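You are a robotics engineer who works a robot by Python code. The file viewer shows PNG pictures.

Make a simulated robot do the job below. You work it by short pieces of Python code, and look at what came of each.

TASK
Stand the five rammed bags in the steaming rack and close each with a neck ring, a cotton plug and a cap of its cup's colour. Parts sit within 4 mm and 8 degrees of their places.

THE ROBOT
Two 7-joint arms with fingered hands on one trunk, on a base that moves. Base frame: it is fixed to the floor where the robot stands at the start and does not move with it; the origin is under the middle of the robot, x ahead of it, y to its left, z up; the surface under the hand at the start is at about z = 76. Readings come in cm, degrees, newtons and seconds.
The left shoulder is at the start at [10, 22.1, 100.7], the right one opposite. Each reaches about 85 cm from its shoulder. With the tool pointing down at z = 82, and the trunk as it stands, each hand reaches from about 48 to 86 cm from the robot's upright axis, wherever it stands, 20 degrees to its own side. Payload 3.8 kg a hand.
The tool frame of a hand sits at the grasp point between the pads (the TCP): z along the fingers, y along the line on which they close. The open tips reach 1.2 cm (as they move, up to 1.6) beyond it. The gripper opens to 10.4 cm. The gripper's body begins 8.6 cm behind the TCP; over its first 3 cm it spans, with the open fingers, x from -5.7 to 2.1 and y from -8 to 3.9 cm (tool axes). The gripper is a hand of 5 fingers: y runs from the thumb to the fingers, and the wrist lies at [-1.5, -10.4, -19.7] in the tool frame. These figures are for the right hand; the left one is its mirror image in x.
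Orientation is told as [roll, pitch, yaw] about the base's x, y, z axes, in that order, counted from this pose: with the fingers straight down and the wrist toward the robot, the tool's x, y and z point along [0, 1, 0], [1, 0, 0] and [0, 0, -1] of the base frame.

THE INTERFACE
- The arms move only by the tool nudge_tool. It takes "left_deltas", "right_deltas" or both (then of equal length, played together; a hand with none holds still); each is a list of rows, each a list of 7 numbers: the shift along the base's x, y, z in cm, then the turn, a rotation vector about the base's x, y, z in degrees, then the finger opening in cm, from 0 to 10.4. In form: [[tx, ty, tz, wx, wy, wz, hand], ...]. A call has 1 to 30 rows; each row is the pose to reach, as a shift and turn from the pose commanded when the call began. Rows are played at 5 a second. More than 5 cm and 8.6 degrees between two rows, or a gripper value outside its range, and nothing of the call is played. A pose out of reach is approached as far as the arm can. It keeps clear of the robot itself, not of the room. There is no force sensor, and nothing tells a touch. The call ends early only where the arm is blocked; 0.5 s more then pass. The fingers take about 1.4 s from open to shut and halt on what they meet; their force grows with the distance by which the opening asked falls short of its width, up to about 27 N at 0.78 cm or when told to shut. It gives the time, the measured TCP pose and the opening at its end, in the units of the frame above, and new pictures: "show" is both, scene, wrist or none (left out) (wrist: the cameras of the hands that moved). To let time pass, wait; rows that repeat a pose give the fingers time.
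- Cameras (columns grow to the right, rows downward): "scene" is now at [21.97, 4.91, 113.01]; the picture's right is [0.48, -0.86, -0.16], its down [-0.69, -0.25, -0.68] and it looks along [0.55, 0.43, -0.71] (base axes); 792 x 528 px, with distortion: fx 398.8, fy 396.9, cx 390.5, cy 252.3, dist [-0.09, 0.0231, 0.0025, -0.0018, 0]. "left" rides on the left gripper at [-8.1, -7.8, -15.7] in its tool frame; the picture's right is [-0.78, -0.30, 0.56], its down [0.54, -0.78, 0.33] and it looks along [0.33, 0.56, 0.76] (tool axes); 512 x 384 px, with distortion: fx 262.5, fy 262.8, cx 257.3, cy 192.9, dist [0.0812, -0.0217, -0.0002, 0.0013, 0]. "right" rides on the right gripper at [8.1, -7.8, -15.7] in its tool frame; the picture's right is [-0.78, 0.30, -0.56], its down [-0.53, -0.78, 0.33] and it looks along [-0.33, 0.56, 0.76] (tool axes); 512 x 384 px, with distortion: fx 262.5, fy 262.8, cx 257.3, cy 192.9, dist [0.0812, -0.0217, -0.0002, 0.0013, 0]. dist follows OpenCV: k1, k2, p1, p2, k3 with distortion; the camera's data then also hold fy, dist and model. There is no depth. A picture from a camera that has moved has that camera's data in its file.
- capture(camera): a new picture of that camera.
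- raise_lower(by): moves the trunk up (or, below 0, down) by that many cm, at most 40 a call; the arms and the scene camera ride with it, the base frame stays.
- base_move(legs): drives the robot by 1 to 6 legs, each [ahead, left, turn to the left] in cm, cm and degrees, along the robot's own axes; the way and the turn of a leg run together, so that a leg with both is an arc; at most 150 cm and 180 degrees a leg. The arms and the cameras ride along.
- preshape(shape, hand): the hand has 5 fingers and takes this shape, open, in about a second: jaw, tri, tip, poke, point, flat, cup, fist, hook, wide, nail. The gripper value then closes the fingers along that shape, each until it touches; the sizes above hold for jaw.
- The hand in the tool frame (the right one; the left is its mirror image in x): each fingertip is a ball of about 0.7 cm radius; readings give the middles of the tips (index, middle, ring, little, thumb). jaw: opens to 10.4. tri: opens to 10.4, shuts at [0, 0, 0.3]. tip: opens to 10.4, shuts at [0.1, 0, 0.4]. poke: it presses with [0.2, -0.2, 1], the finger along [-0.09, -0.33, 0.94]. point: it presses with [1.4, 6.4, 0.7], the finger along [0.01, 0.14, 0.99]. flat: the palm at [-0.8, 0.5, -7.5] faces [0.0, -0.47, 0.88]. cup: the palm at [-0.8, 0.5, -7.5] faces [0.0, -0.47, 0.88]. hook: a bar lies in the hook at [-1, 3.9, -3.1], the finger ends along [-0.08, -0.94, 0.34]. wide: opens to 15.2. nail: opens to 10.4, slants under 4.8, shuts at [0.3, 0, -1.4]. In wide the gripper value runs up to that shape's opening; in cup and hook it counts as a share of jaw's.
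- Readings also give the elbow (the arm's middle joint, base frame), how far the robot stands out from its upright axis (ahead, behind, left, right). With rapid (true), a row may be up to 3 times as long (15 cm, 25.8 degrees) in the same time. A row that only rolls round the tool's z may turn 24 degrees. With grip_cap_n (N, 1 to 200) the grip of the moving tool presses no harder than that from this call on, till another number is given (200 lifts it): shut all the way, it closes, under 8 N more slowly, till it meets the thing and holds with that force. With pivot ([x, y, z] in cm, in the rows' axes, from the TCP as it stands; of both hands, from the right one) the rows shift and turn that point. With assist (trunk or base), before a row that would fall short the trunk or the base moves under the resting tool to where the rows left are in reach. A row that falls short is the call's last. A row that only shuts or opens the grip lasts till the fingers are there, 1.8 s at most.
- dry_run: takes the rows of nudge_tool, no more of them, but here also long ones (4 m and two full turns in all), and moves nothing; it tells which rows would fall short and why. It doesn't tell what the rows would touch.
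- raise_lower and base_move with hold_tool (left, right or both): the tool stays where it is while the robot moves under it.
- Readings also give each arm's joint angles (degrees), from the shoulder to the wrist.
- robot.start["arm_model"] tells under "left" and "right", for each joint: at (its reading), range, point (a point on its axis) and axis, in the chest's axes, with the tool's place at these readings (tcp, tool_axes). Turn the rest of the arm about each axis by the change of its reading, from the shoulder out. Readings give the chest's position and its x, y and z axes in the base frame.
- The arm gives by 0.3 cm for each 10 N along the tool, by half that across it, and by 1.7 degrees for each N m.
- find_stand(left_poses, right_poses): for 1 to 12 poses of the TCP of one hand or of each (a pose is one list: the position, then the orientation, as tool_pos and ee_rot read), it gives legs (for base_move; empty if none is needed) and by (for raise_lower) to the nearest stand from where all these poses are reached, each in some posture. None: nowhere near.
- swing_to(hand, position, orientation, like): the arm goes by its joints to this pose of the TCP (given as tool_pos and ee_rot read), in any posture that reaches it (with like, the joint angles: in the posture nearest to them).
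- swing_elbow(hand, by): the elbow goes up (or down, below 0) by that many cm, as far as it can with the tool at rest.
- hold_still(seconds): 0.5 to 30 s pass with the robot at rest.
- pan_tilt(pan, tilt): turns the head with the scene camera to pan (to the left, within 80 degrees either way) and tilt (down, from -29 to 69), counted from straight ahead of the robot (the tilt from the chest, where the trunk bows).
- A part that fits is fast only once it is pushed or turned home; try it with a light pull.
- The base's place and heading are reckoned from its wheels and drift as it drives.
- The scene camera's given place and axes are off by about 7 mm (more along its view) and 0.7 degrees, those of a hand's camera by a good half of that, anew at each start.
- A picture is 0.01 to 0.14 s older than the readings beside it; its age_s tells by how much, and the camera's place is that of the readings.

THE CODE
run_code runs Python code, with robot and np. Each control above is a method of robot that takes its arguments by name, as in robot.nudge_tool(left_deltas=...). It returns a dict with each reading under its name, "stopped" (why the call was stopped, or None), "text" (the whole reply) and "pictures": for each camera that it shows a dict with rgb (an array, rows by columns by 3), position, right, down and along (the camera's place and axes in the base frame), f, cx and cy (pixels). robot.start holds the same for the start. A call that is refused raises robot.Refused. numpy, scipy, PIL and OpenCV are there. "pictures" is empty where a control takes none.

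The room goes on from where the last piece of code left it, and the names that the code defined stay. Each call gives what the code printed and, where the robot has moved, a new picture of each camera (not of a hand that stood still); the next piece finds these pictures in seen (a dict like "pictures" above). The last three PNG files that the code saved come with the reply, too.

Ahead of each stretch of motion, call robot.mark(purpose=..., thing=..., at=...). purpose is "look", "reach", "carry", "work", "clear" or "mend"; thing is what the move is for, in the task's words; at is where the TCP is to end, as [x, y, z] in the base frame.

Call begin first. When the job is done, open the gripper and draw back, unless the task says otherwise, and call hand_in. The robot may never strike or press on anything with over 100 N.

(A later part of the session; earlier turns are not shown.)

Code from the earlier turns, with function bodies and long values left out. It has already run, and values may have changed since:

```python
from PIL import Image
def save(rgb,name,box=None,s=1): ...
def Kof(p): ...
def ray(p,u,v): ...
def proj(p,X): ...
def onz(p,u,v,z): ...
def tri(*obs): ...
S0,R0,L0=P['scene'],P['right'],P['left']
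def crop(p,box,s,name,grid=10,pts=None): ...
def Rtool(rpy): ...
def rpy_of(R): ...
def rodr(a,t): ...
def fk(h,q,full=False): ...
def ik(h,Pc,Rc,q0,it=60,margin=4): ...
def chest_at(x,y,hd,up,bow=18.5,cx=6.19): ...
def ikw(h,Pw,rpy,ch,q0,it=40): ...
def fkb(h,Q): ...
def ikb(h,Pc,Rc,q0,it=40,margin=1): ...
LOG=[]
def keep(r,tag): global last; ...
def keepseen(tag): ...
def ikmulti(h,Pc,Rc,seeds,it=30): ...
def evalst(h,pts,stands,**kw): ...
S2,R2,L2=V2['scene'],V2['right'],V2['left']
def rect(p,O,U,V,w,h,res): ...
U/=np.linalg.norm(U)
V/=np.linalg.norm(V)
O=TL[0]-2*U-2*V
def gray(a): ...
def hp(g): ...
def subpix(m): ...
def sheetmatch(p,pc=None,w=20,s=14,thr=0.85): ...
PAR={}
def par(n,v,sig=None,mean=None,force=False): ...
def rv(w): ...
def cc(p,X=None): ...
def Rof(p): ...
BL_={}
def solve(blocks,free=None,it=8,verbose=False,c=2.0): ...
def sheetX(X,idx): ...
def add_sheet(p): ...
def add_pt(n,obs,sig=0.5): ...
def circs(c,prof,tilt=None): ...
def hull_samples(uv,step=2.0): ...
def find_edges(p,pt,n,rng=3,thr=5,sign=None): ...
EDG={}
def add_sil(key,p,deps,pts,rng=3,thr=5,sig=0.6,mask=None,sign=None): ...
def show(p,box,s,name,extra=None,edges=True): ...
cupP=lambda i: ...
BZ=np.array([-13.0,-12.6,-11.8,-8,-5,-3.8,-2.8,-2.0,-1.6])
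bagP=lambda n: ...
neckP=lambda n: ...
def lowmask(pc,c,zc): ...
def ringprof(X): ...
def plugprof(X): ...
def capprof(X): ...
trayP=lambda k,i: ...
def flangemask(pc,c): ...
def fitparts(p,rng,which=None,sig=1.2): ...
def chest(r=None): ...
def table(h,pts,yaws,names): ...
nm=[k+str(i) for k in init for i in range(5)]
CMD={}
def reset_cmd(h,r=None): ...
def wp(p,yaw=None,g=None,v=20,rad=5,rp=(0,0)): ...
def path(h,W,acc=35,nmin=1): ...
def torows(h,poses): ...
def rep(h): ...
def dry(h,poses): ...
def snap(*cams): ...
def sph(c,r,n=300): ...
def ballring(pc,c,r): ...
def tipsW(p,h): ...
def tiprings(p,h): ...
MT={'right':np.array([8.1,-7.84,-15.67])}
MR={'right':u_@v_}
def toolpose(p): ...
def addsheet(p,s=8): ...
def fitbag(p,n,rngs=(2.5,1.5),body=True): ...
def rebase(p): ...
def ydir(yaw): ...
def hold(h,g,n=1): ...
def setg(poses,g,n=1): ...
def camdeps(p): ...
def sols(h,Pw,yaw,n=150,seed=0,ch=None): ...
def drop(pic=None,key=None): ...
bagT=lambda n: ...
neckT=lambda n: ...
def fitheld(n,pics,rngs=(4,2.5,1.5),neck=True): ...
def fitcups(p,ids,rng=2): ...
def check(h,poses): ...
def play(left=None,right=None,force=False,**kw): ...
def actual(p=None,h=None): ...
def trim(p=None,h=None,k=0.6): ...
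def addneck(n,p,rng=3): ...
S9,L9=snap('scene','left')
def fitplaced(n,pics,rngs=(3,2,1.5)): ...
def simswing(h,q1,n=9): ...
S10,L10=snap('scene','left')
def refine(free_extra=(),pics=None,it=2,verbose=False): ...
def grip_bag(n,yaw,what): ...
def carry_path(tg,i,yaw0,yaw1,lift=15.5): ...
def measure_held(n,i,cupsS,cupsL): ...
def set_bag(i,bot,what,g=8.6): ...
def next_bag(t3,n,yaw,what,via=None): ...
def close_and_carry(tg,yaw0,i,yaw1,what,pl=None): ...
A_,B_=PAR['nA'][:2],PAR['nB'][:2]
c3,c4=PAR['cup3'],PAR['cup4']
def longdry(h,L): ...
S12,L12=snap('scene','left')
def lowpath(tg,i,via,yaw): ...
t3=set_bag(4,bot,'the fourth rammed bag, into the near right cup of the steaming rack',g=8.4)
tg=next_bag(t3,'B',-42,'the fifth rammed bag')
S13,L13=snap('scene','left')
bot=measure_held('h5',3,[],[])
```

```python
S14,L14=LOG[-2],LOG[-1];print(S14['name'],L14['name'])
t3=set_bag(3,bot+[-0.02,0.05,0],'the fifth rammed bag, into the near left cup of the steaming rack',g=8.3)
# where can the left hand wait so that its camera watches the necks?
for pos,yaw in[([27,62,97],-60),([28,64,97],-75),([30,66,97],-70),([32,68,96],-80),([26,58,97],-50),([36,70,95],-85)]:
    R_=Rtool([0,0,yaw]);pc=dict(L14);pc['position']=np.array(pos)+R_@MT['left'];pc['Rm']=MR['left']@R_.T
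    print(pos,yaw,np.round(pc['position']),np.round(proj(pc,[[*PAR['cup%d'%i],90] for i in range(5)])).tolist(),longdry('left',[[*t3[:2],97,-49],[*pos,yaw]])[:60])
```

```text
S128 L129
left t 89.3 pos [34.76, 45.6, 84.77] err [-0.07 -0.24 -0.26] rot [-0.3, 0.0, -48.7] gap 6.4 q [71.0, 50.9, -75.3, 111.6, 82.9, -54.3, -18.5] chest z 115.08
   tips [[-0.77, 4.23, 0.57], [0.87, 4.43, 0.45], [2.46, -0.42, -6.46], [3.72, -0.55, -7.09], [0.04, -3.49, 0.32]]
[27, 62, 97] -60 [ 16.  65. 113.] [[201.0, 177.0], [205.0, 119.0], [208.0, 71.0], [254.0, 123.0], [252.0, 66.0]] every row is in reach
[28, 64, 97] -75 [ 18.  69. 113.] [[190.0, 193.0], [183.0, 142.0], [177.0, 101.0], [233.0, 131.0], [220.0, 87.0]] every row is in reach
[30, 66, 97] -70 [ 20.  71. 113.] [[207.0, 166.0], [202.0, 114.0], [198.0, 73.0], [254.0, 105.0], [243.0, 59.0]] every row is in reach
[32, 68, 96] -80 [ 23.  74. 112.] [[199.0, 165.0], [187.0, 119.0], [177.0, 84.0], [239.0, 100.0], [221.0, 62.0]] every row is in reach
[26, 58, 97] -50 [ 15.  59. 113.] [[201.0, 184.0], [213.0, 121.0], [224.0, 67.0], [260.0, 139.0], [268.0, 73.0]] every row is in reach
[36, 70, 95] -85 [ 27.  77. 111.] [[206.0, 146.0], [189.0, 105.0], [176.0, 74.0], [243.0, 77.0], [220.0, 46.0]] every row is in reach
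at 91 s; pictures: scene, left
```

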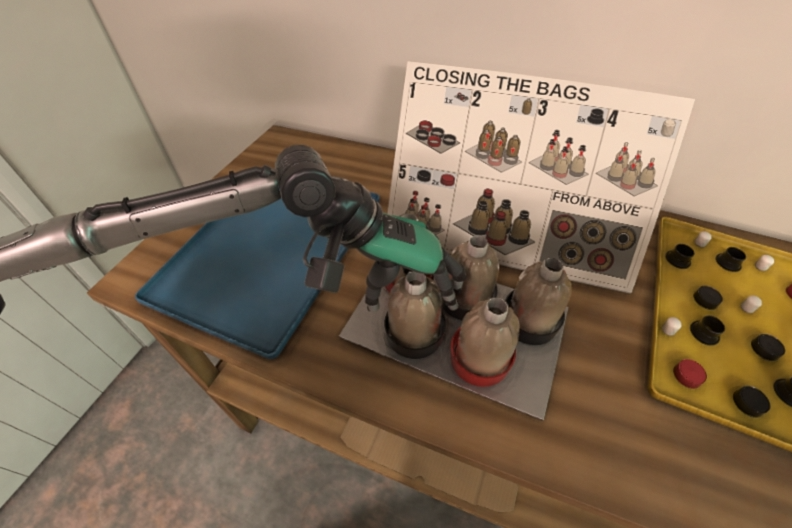

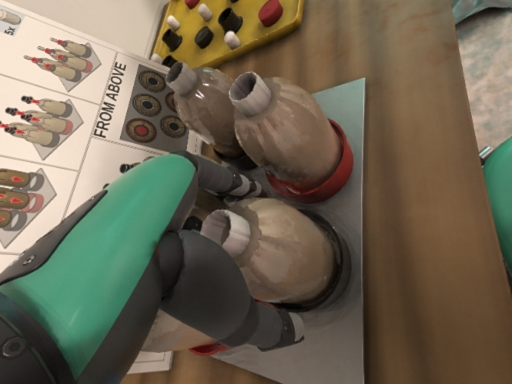

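```python
for pos,yaw in[([38,74,92],-50),([38,74,92],-65),([42,76,92],-60),([42,74,92],-75),([44,76,92],-50),([40,72,94],-45),([44,74,94],-62)]:
    R_=Rtool([0,0,yaw]);pc=dict(L14);pc['position']=np.array(pos)+R_@MT['left'];pc['Rm']=MR['left']@R_.T
    print(pos,yaw,np.round(pc['position']),np.round(proj(pc,[[*PAR['cup%d'%i],91] for i in range(5)])).tolist(),longdry('left',[[*t3[:2],97,-49],[*pos,yaw]])[:60])
```

```text
[38, 74, 92] -50 [ 27.  75. 108.] [[284.0, 24.0], [293.0, -46.0], [300.0, -104.0], [383.0, -72.0], [381.0, -139.0]] every row is in reach
[38, 74, 92] -65 [ 27.  78. 108.] [[238.0, 54.0], [234.0, 1.0], [229.0, -40.0], [304.0, -30.0], [289.0, -75.0]] every row is in reach
[42, 76, 92] -60 [ 31.  79. 108.] [[287.0, 12.0], [282.0, -46.0], [277.0, -91.0], [373.0, -87.0], [354.0, -135.0]] every row is in reach
[42, 74, 92] -75 [ 32.  79. 108.] [[240.0, 57.0], [224.0, 13.0], [212.0, -20.0], [295.0, -29.0], [270.0, -61.0]] left hand would fall short: row 2 (row 2: the arm is stretch
[44, 76, 92] -50 [ 33.  77. 108.] [[348.0, -17.0], [352.0, -92.0], [353.0, -151.0], [477.0, -136.0], [459.0, -199.0]] every row is in reach
[40, 72, 94] -45 [ 29.  72. 110.] [[321.0, 45.0], [336.0, -34.0], [346.0, -101.0], [441.0, -49.0], [442.0, -130.0]] every row is in reach
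[44, 74, 94] -62 [ 33.  77. 110.] [[304.0, 38.0], [295.0, -20.0], [286.0, -65.0], [389.0, -58.0], [365.0, -106.0]] left hand would fall short: row 2 (row 2: the arm is stretch
at 91 s; pictures: scene
```

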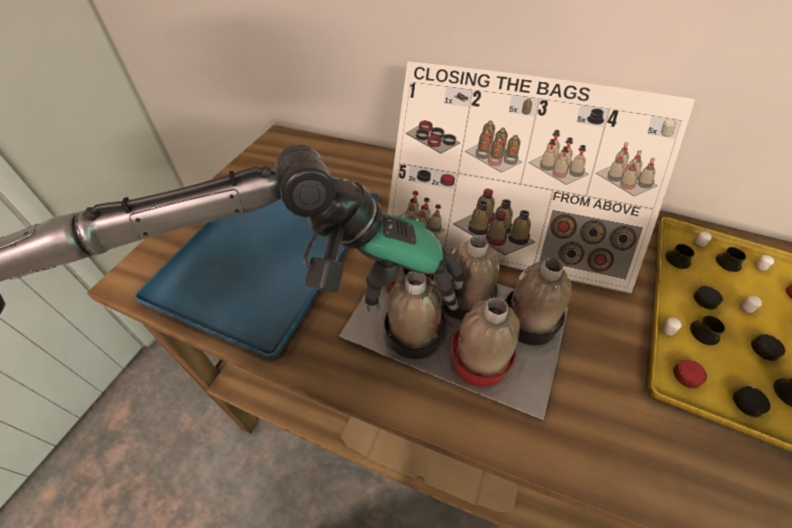

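```python
def longdry(h,L):
    poses=[(np.array(p[:3],float),Rtool([0,p[4] if len(p)>4 else 0,p[3]]),CMD[h]['g']) for p in L]
    return robot.dry_run(**{h+'_deltas':torows(h,poses)})['text'].split('\n')[0]
for pos,yaw,tl in[([38,70,97],-55,-30),([40,70,97],-55,-30),([40,70,98],-50,-35),([42,69,98],-55,-35),([38,69,99],-50,-25),([41,68,100],-45,-30),([43,70,100],-50,-38)]:
    R_=Rtool([0,tl,yaw]);pc=dict(L14);pc['position']=np.array(pos)+R_@MT['left'];pc['Rm']=MR['left']@R_.T
    print(pos,yaw,tl,np.round(pc['position']),np.round(proj(pc,[[*PAR['cup%d'%i],91] for i in range(5)])).tolist(),longdry('left',[[*t3[:2],97,-49],[*pos,yaw,tl]])[:60])
```

```text
[38, 70, 97] -55 -30 [ 23.  77. 107.] [[327.0, 158.0], [339.0, 118.0], [347.0, 90.0], [404.0, 102.0], [403.0, 69.0]] every row is in reach
[40, 70, 97] -55 -30 [ 25.  77. 107.] [[341.0, 153.0], [351.0, 113.0], [357.0, 84.0], [424.0, 95.0], [419.0, 61.0]] every row is in reach
[40, 70, 98] -50 -35 [ 24.  77. 106.] [[364.0, 165.0], [379.0, 123.0], [390.0, 93.0], [459.0, 107.0], [458.0, 71.0]] every row is in reach
[42, 69, 98] -55 -35 [ 27.  77. 106.] [[364.0, 170.0], [374.0, 130.0], [379.0, 101.0], [457.0, 110.0], [448.0, 78.0]] every row is in reach
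[38, 69, 99] -50 -25 [ 23.  74. 110.] [[336.0, 159.0], [350.0, 112.0], [360.0, 76.0], [421.0, 104.0], [422.0, 60.0]] every row is in reach
[41, 68, 100] -45 -30 [ 25.  73. 110.] [[379.0, 175.0], [397.0, 122.0], [410.0, 83.0], [490.0, 117.0], [491.0, 65.0]] every row is in reach
[43, 70, 100] -50 -38 [ 27.  77. 108.] [[402.0, 179.0], [414.0, 135.0], [421.0, 104.0], [512.0, 118.0], [502.0, 81.0]] every row is in reach
at 91 s; pictures: scene
```

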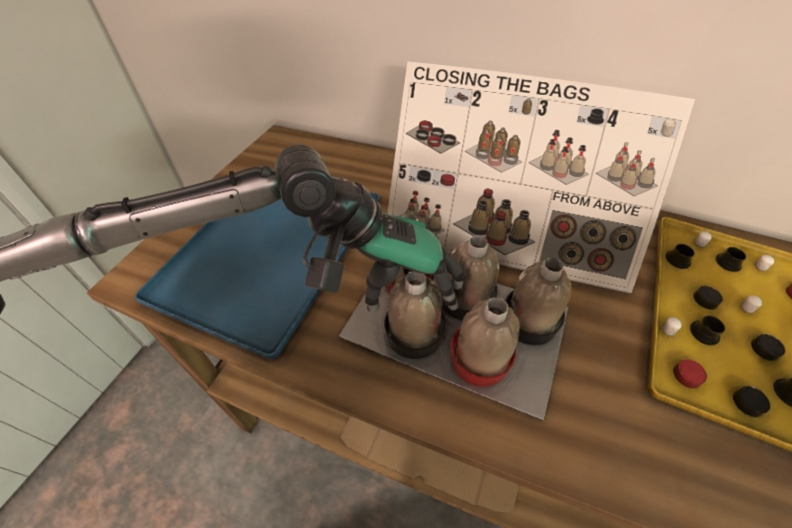

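```python
robot.mark(purpose="clear",thing="the fifth rammed bag",at=[41,69,97])
play(left=path('left',[wp([*t3[:2],97.5],g=8.4,v=15,rad=5),wp([41,69,97],-55,7,v=18,rp=(0,-33))]))
S15,L15,R15=snap('scene','left','right');print(addsheet(S15),addsheet(L15))
def bright(p,gam=0.45):
    q=dict(p);q['rgb']=(255*(np.asarray(p['rgb'])/255.)**gam).astype(np.uint8);return q
avg=np.mean([np.asarray(snap('right')['rgb'],float) for _ in range(6)],0)
q=dict(R15);q['rgb']=avg
crop(bright(q),(110,10,290,300),5,'b.png')
crop(rect(S0,O+24*U+3*V,U,V,22,17,0.02),(0,0,1100,850),1,'c.png',grid=0)
crop(L15,(270,20,512,260),5,'a.png')
```

```text
left t 93.8 pos [41.09, 68.97, 96.84] err [ 0.09 -0.03 -0.16] rot [-0.2, -33.2, -54.9] gap 7.09 q [71.6, 46.5, -49.9, 54.8, 132.6, -81.6, -81.3] chest z 114.77
   tips [[-0.82, 4.24, 0.41], [0.9, 4.22, 0.42], [2.53, -0.62, -5.47], [3.57, -0.79, -6.24], [-0.01, -4.38, 0.23]]
47 41
at 94 s; pictures: scene, left, b.png, c.png, a.png
```

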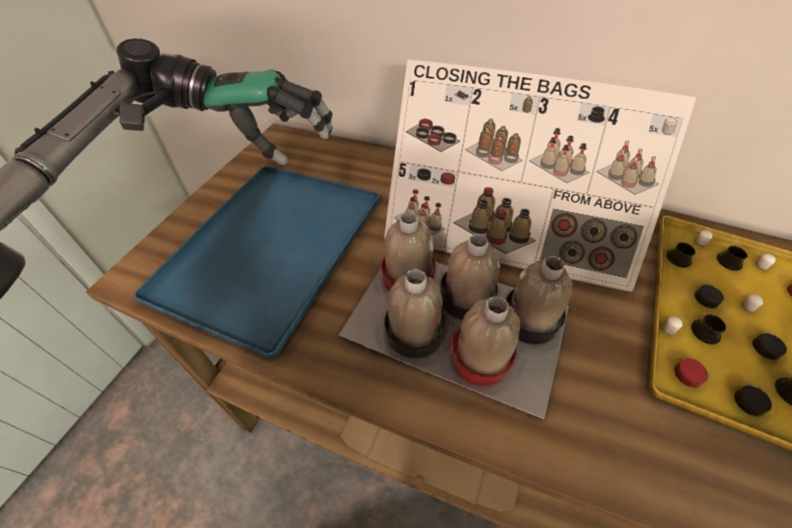

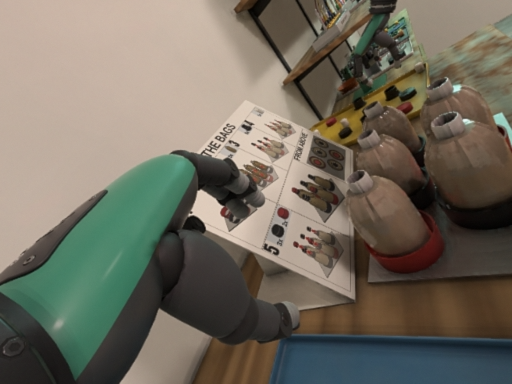

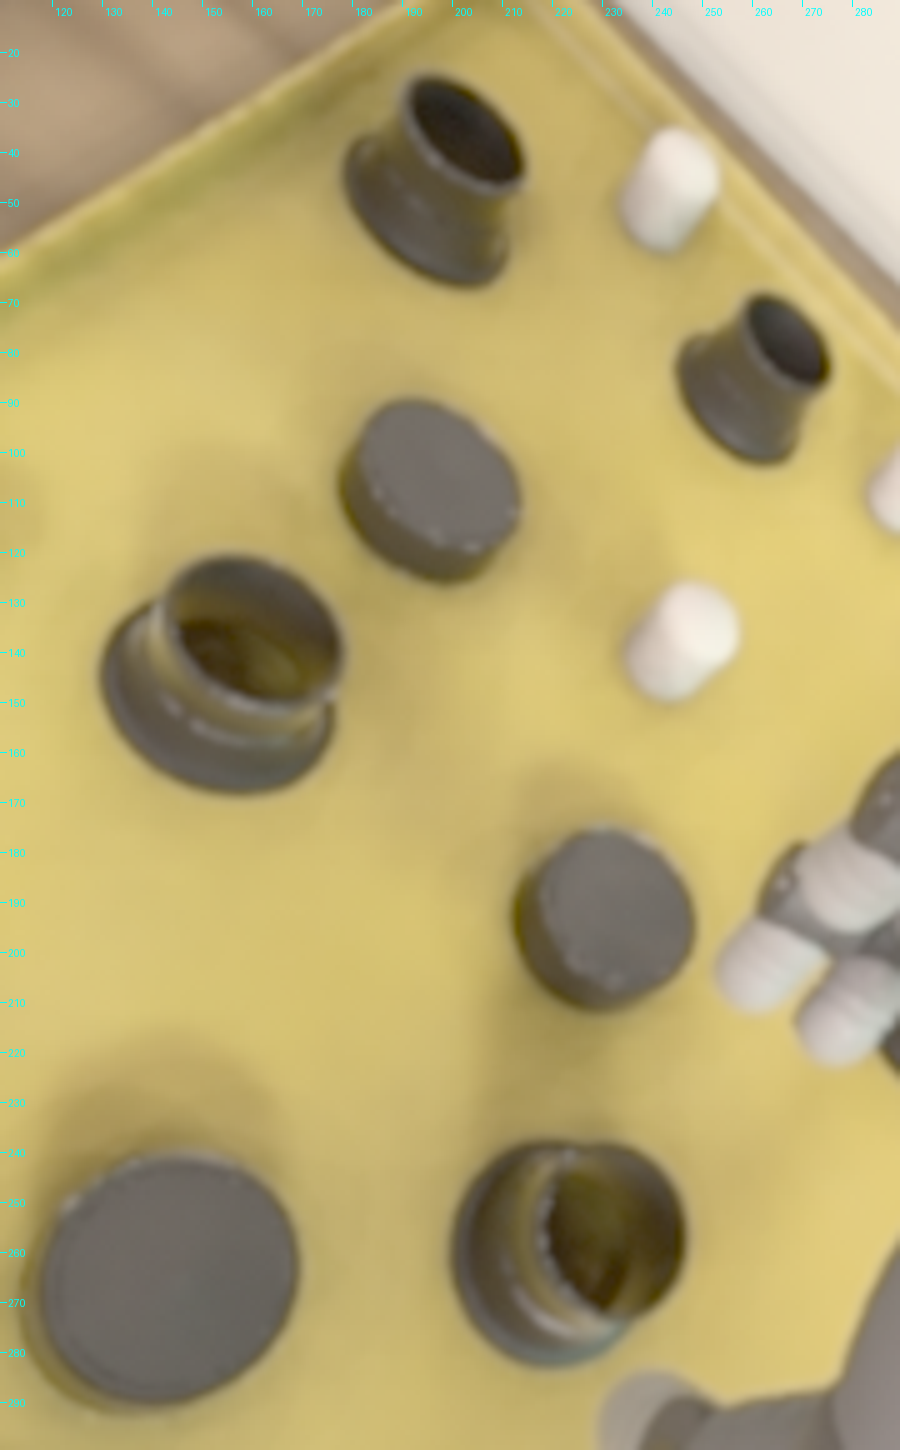

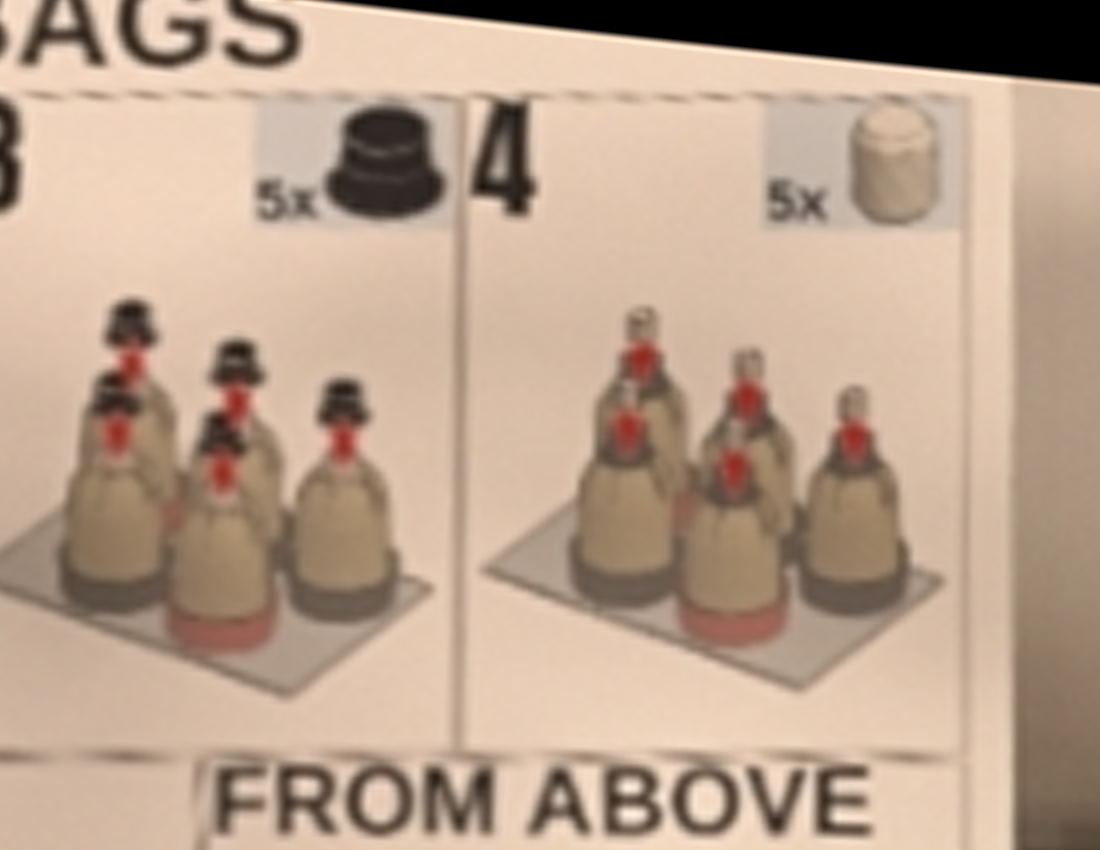

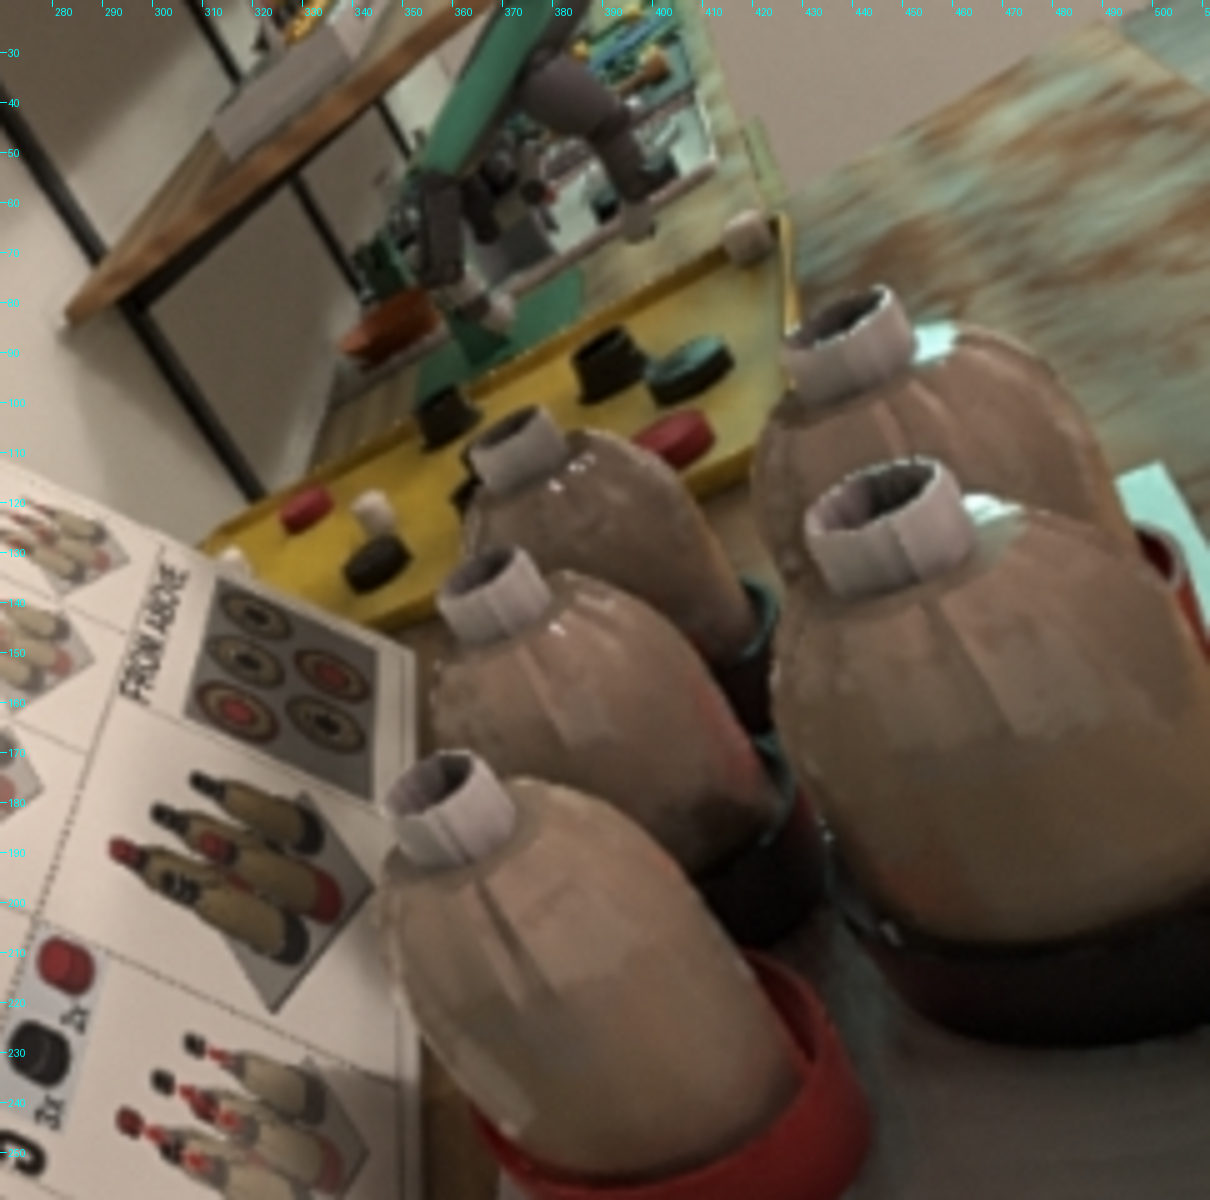

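```python
for k in list(BL_):
    if k[0] in('bb0','bb1','bb2','bb4','kb0','kb1','kb2','kb4'): BL_.pop(k);EDG.pop(k,None)
par('neckZ',[89.53],.3)
start={0:PAR['b0'][:2],1:PAR['b1'][:2],2:PAR['b2'][:2],4:PAR['b4'][:2],3:PAR['cup3']}
for i in range(5): par('N%d'%i,start[i],force=True)
NK=lambda i:(lambda X:circs([*X['N%d'%i],X['neckZ'][0]],[(0,X['neckS'][0]),(-X['neckS'][1],X['neckS'][0])]))
BD=lambda i:(lambda X:circs([*X['N%d'%i],X['neckZ'][0]],[(z+(X['bagH'][0] if z<-11 else 0),r) for z,r in zip(BZ,X['bagR'])]))
def fitneck(p,ids,rng=2,sig=.8,sign=[-.3,-.6,-.75]):
    for i in ids: add_sil('N%d'%i,p,['N%d'%i,'neckZ','neckS'],NK(i),rng,thr=4,sig=sig,sign=sign)
Lh3=[p for p in LOG if p.get('name','').startswith('L1') and p['rd']['time']>60 and p['rd']['time']<61][0]
for rng in(3,2,1.5):
    fitneck(S15,range(5),rng);fitneck(L15,range(5),rng);fitneck(L14,[2,4],rng);fitneck(L9,[0],rng);fitneck(S13,[0,1,2,4],rng);fitneck(Lh3,[2],rng);fitneck(L10,[0],rng)
    sd=refine(verbose=True)
for n in sd:
    if n[:2]=='m_' or n[:3] in('cup','nec') or n in('trayZ',): print(n,PAR[n],sd[n])
for i in range(5): print(i,PAR['N%d'%i],'off',PAR['N%d'%i]-PAR['cup%d'%i],sd['N%d'%i])
print('shelf',tri((cc(R0),391,78),(cc(R2),341,113),(cc(L15),283,84)))
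show(S15,(370,200,590,400),6,'a.png',extra=[cupP(i)(PAR)[72:] for i in range(5)]);show(L15,(320,60,512,280),6,'b.png',extra=[cupP(i)(PAR)[72:] for i in (0,3)]);show(L14,(180,70,400,330),5,'c.png',extra=[cupP(i)(PAR)[72:] for i in (4,3)])
```

```text
n 16457 median|r| 0.18527204028339384 step 0.14432027866000552
n 16449 median|r| 0.18270004727829323 step 0.13908998350066754
n 16440 median|r| 0.18253022836768196 step 0.13850068060989035
m_scene [ 0.47 -0.47 -0.67 -0.2  -0.02 -0.12] [0.06 0.08 0.07 0.05 0.05 0.05]
m_left [-0.37 -0.3   0.31 -0.47 -0.49  0.22] [0.07 0.05 0.07 0.05 0.05 0.05]
m_right [-0.28 -0.34 -0.1  -0.04  0.15 -0.06] [0.08 0.08 0.08 0.08 0.09 0.08]
cup0 [43.15 52.15] [0.05 0.05]
cupS [76.57 79.56  4.21] [0.08 0.08 0.01]
cup1 [44.94 42.31] [0.05 0.05]
cup2 [46.9  32.48] [0.06 0.05]
cup3 [35.14 45.53] [0.05 0.05]
cup4 [37.13 35.74] [0.05 0.05]
neckS [1.28 1.56] [0.   0.01]
trayZ [76.25] [0.09]
neckZ [89.62] [0.08]
0 [43.2  52.15] off [ 0.05 -0.  ] [0.05 0.05]
1 [44.93 42.14] off [-0.01 -0.18] [0.05 0.05]
2 [46.82 32.44] off [-0.09 -0.04] [0.05 0.05]
3 [35.08 45.5 ] off [-0.06 -0.04] [0.05 0.05]
4 [37.03 35.48] off [-0.1  -0.26] [0.05 0.05]
shelf (array([ 95.51, -17.38,  94.89]), [0.31, 0.18, 0.14])
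at 94 s; pictures: a.png, b.png, c.png
```

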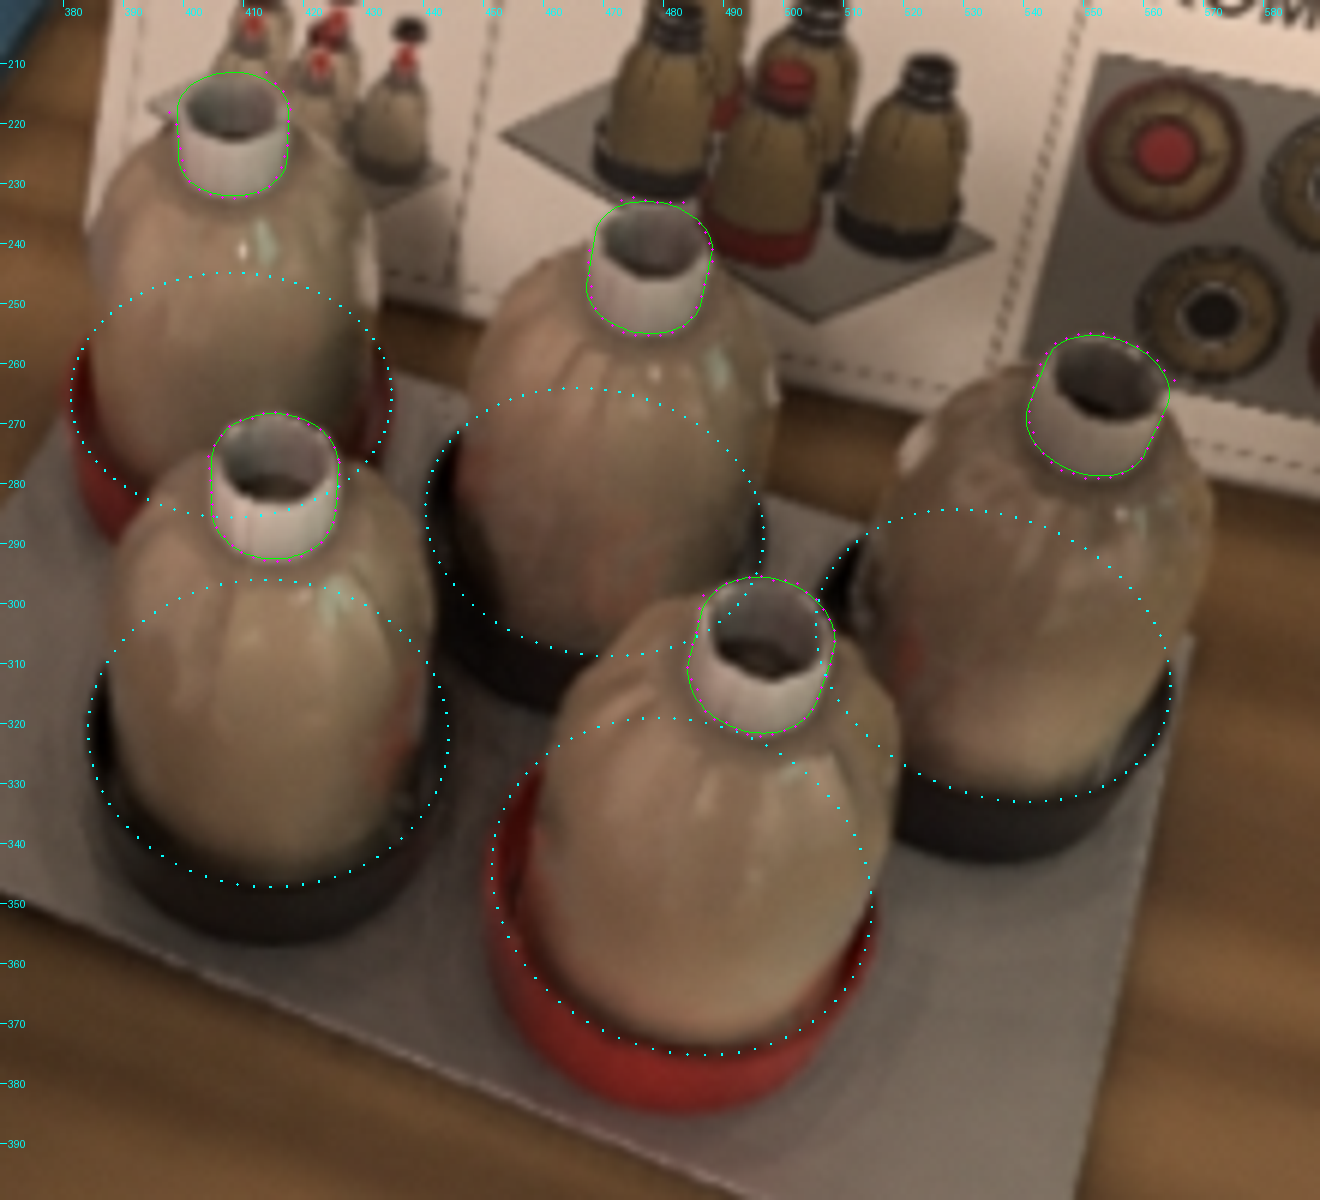

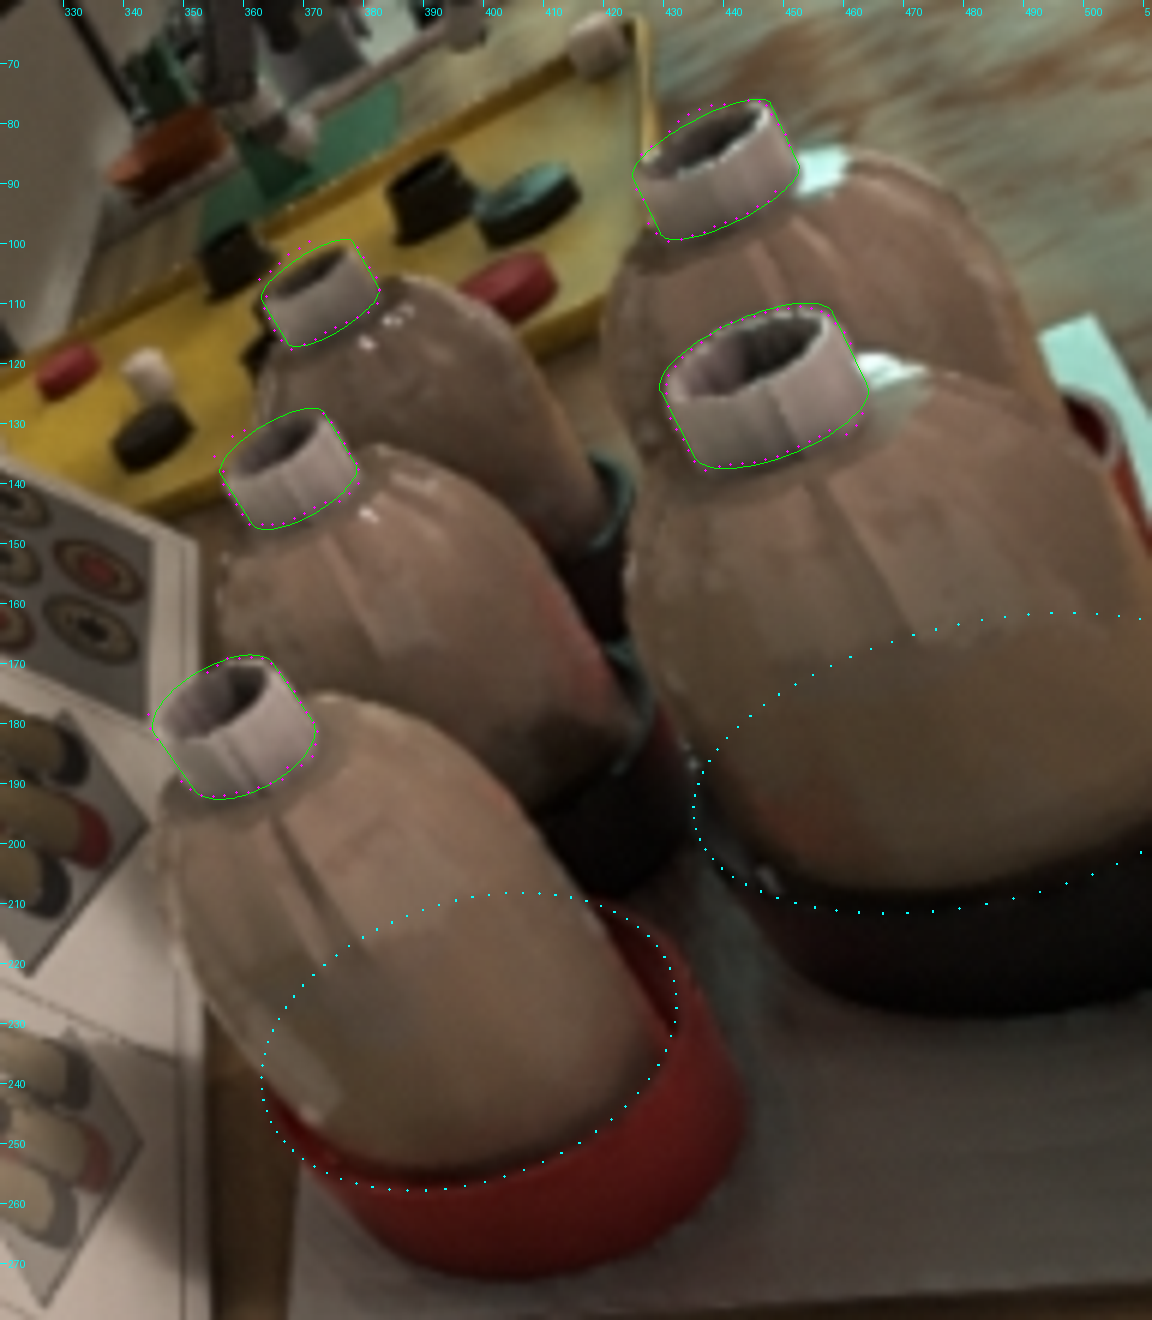

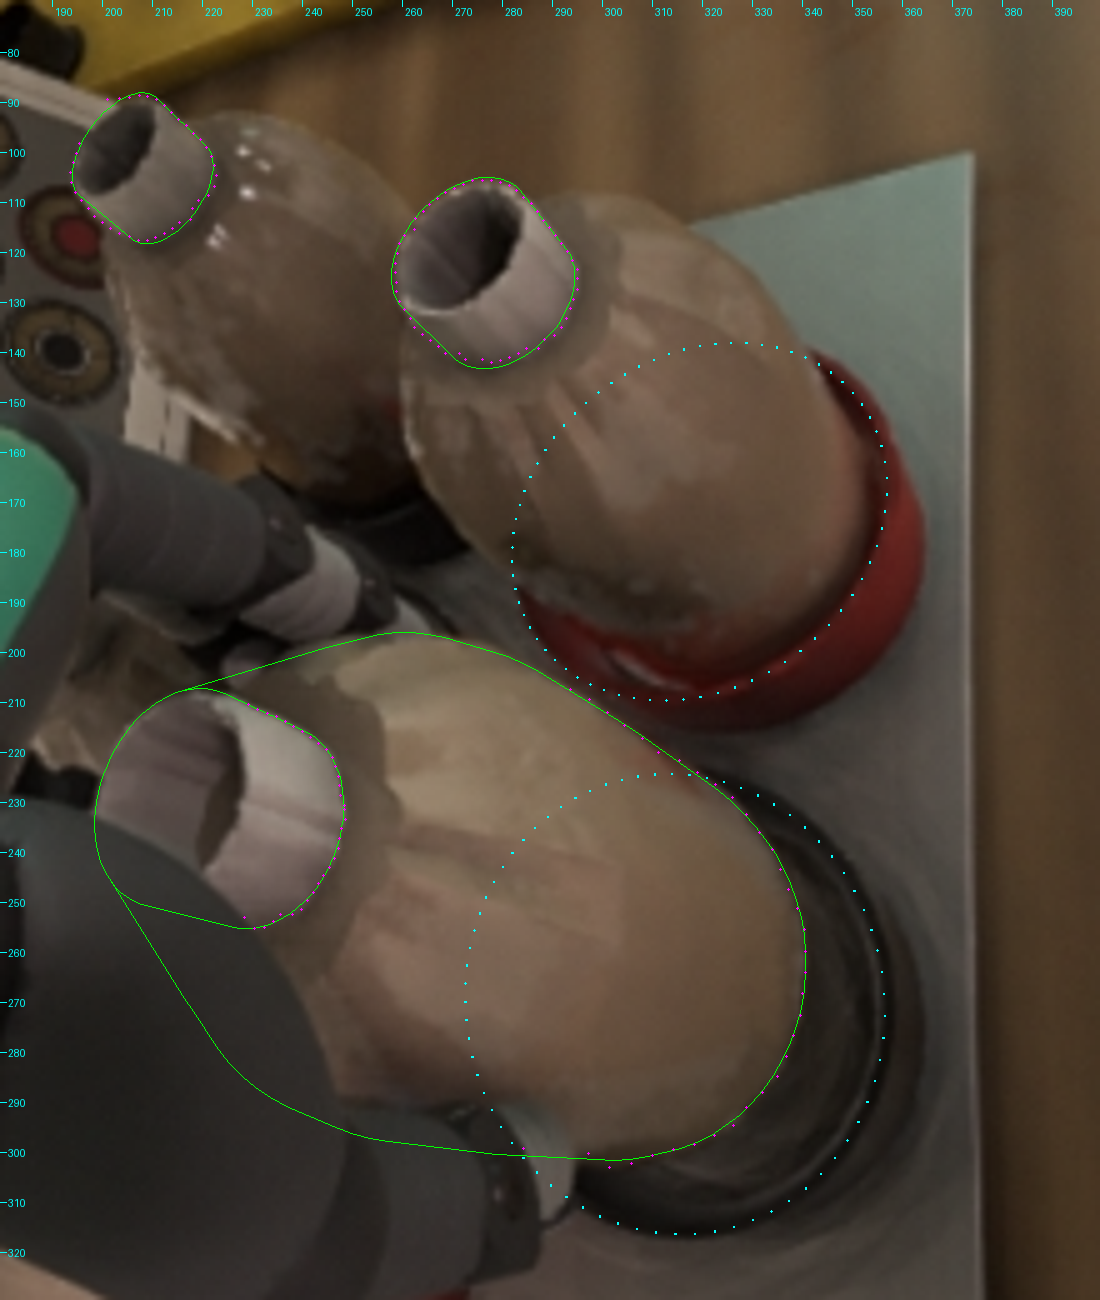

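```python
addsheet(R15);fitparts(R15,2,which=[n for n in nm if n not in('ring4','cap0','plug4')],sig=1.5);sd=refine()
print({n:np.round(PAR[n],2).tolist() for n in nm},PAR['trayZ'],PAR['ringS'],PAR['plugS'],PAR['capS'])
print(actual(R15),CMD['right']['p'],rpy_of(CMD['right']['R']))
trim(R15,k=.6)
GZ=dict(ring=2.2,plug=2.3,cap=1.25)
yaw=15;tg=np.r_[PAR['ring3'],PAR['trayZ'][0]+GZ['ring']]-0.1*ydir(yaw)
robot.mark(purpose="reach",thing="the first neck ring",at=tg.tolist())
play(right=path('right',[wp(tg+[0,0,3],yaw,4.8,v=8,rad=1),wp(tg,yaw,4.4,v=6)]))
play(right=hold('right',0),grip_cap_n=14)
R16,L16=snap('right','left');print(actual(R16),tg)
show(bright(R16,.6),(190,170,330,310),8,'a.png',extra=[trayP('ring',3)(PAR)])
```

```text
{'ring0': [73.75, 15.8], 'ring1': [78.35, 8.02], 'ring2': [60.25, 9.46], 'ring3': [56.77, -2.29], 'ring4': [67.99, -6.4], 'plug0': [80.36, 13.1], 'plug1': [80.62, 2.99], 'plug2': [69.17, 4.29], 'plug3': [57.38, 14.39], 'plug4': [51.14, -10.55], 'cap0': [77.42, -2.9], 'cap1': [67.1, 10.28], 'cap2': [62.48, 1.26], 'cap3': [51.33, 10.37], 'cap4': [51.83, 2.61]} [76.27] [2.08 0.   1.52 2.4 ] [0.95 2.43] [1.86 1.31]
(array([56.45, -2.  , 83.79]), array([ 0.19, -0.23, 14.89])) [56.43 -1.99 83.78] [ 0.08 -0.26 14.89]
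right t 95.2 pos [56.79, -2.44, 78.3] err [ 0.12 -0.13 -0.17] rot [-0.1, 0.3, 15.0] gap 4.44 q [78.2, 94.7, -98.6, 108.3, -127.1, 31.7, -134.0] chest z 114.77
   tips [[0.77, 2.9, 0.36], [-0.82, 2.86, 0.26], [-2.49, -0.64, -5.53], [-3.76, -0.81, -6.09], [-0.05, -3.02, 0.32]]
right t 96.5 pos [56.79, -2.43, 78.33] err [ 0.12 -0.12 -0.14] rot [-0.1, 0.2, 15.0] gap 2.7 q [78.2, 94.7, -98.6, 108.4, -127.2, 31.7, -133.9] chest z 114.77
   tips [[0.94, 2.05, 0.42], [-0.83, 2.09, 0.44], [-2.48, -0.75, -5.69], [-3.64, -0.82, -6.39], [0.03, -1.95, 0.27]]
(array([56.81, -2.4 , 78.33]), array([-0.05,  0.2 , 15.05])) [56.67 -2.31 78.47]
at 97 s; pictures: scene, right, a.png
```

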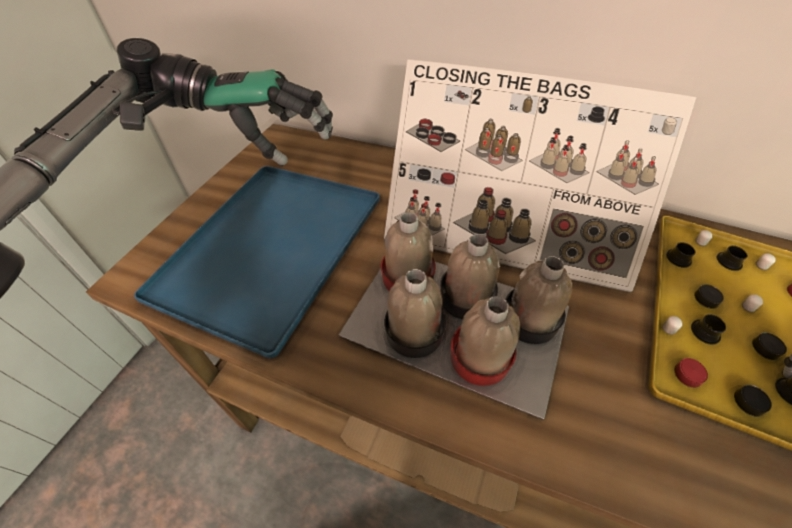

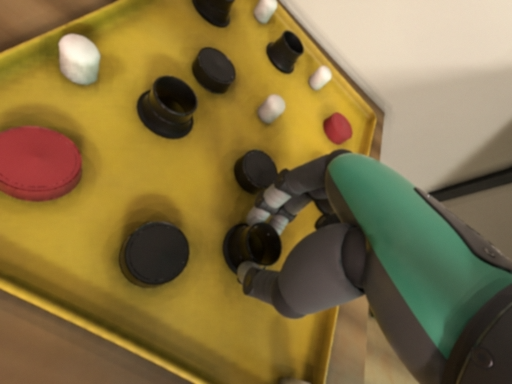

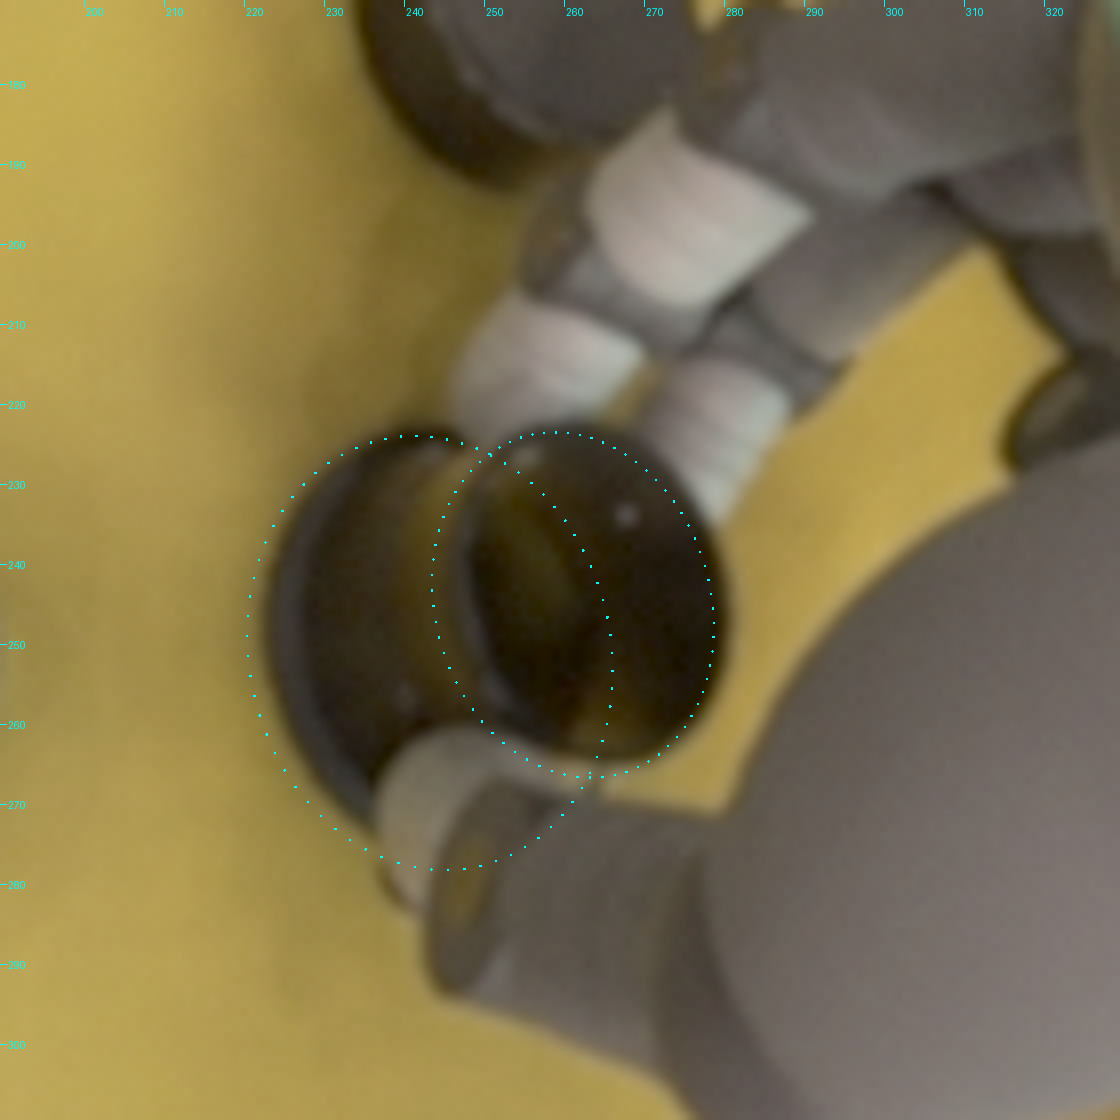

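```python
trim(R16,k=.5)
def carry_part(i,yaw,dz,what,gap=0.6,top=None,zc=96.5,via=None):
    p0=CMD['right']['p'].copy();zt=(top or PAR['neckZ'][0])+gap+dz
    e=np.r_[PAR['N%d'%i],zt]-0.1*ydir(yaw)
    robot.mark(purpose="carry",thing=what,at=[e[0],e[1],zt-gap-1.5])
    d=e[:2]-p0[:2];d/=np.linalg.norm(d)
    W=[wp(p0+[0,0,7],v=14,rad=4)]+(via or [wp([*(e[:2]-d*np.minimum(20,np.linalg.norm(e[:2]-p0[:2])*.55)),zc],yaw-(yaw-rpy_of(CMD['right']['R'])[2])*.45,v=22,rad=10)])+[wp([*e[:2],zc],yaw,v=20,rad=2.5),wp(e+[0,0,1.2],yaw,v=8,rad=.3),wp(e,yaw,v=4)]
    play(right=path('right',W,acc=32));return e
e=carry_part(2,30,2.06,'the first neck ring, onto the far right bag')
S17,L17,R17=snap('scene','left','right');print([addsheet(p) for p in(S17,L17,R17)],actual(R17))
def tile(pics,X,name,half=(45,45,75),px=620,extra=None,gam=.65):
    ims=[]
    for p,hf in zip(pics,half):
        u,v=proj(cc(p),X)[0].astype(int);ims.append(np.asarray(show(bright(p,gam),(u-hf,v-hf,u+hf,v+hf),px/(2*hf),None,extra=extra).resize((px,px))))
    Image.fromarray(np.hstack(ims)).save(name)
tile([S17,L17,R17],e-[0,0,2],'a.png',extra=[NK(2)(PAR)[::3]])
```

```text
right t 100.8 pos [46.64, 32.38, 92.36] err [-0.09 -0.01  0.08] rot [0.0, 0.1, 30.1] gap 2.6 q [91.2, 51.6, -86.1, 121.2, -128.7, 75.5, -111.8] chest z 114.85
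   tips [[0.94, 2.05, 0.42], [-0.89, 1.96, 0.35], [-2.56, -0.5, -6.51], [-3.7, -0.41, -7.16], [0.18, -1.93, 0.32]]
[26, 41, 22] (array([46.7 , 32.46, 92.41]), array([-0.03,  0.08, 30.16]))
at 101 s; pictures: scene, right, a.png
```

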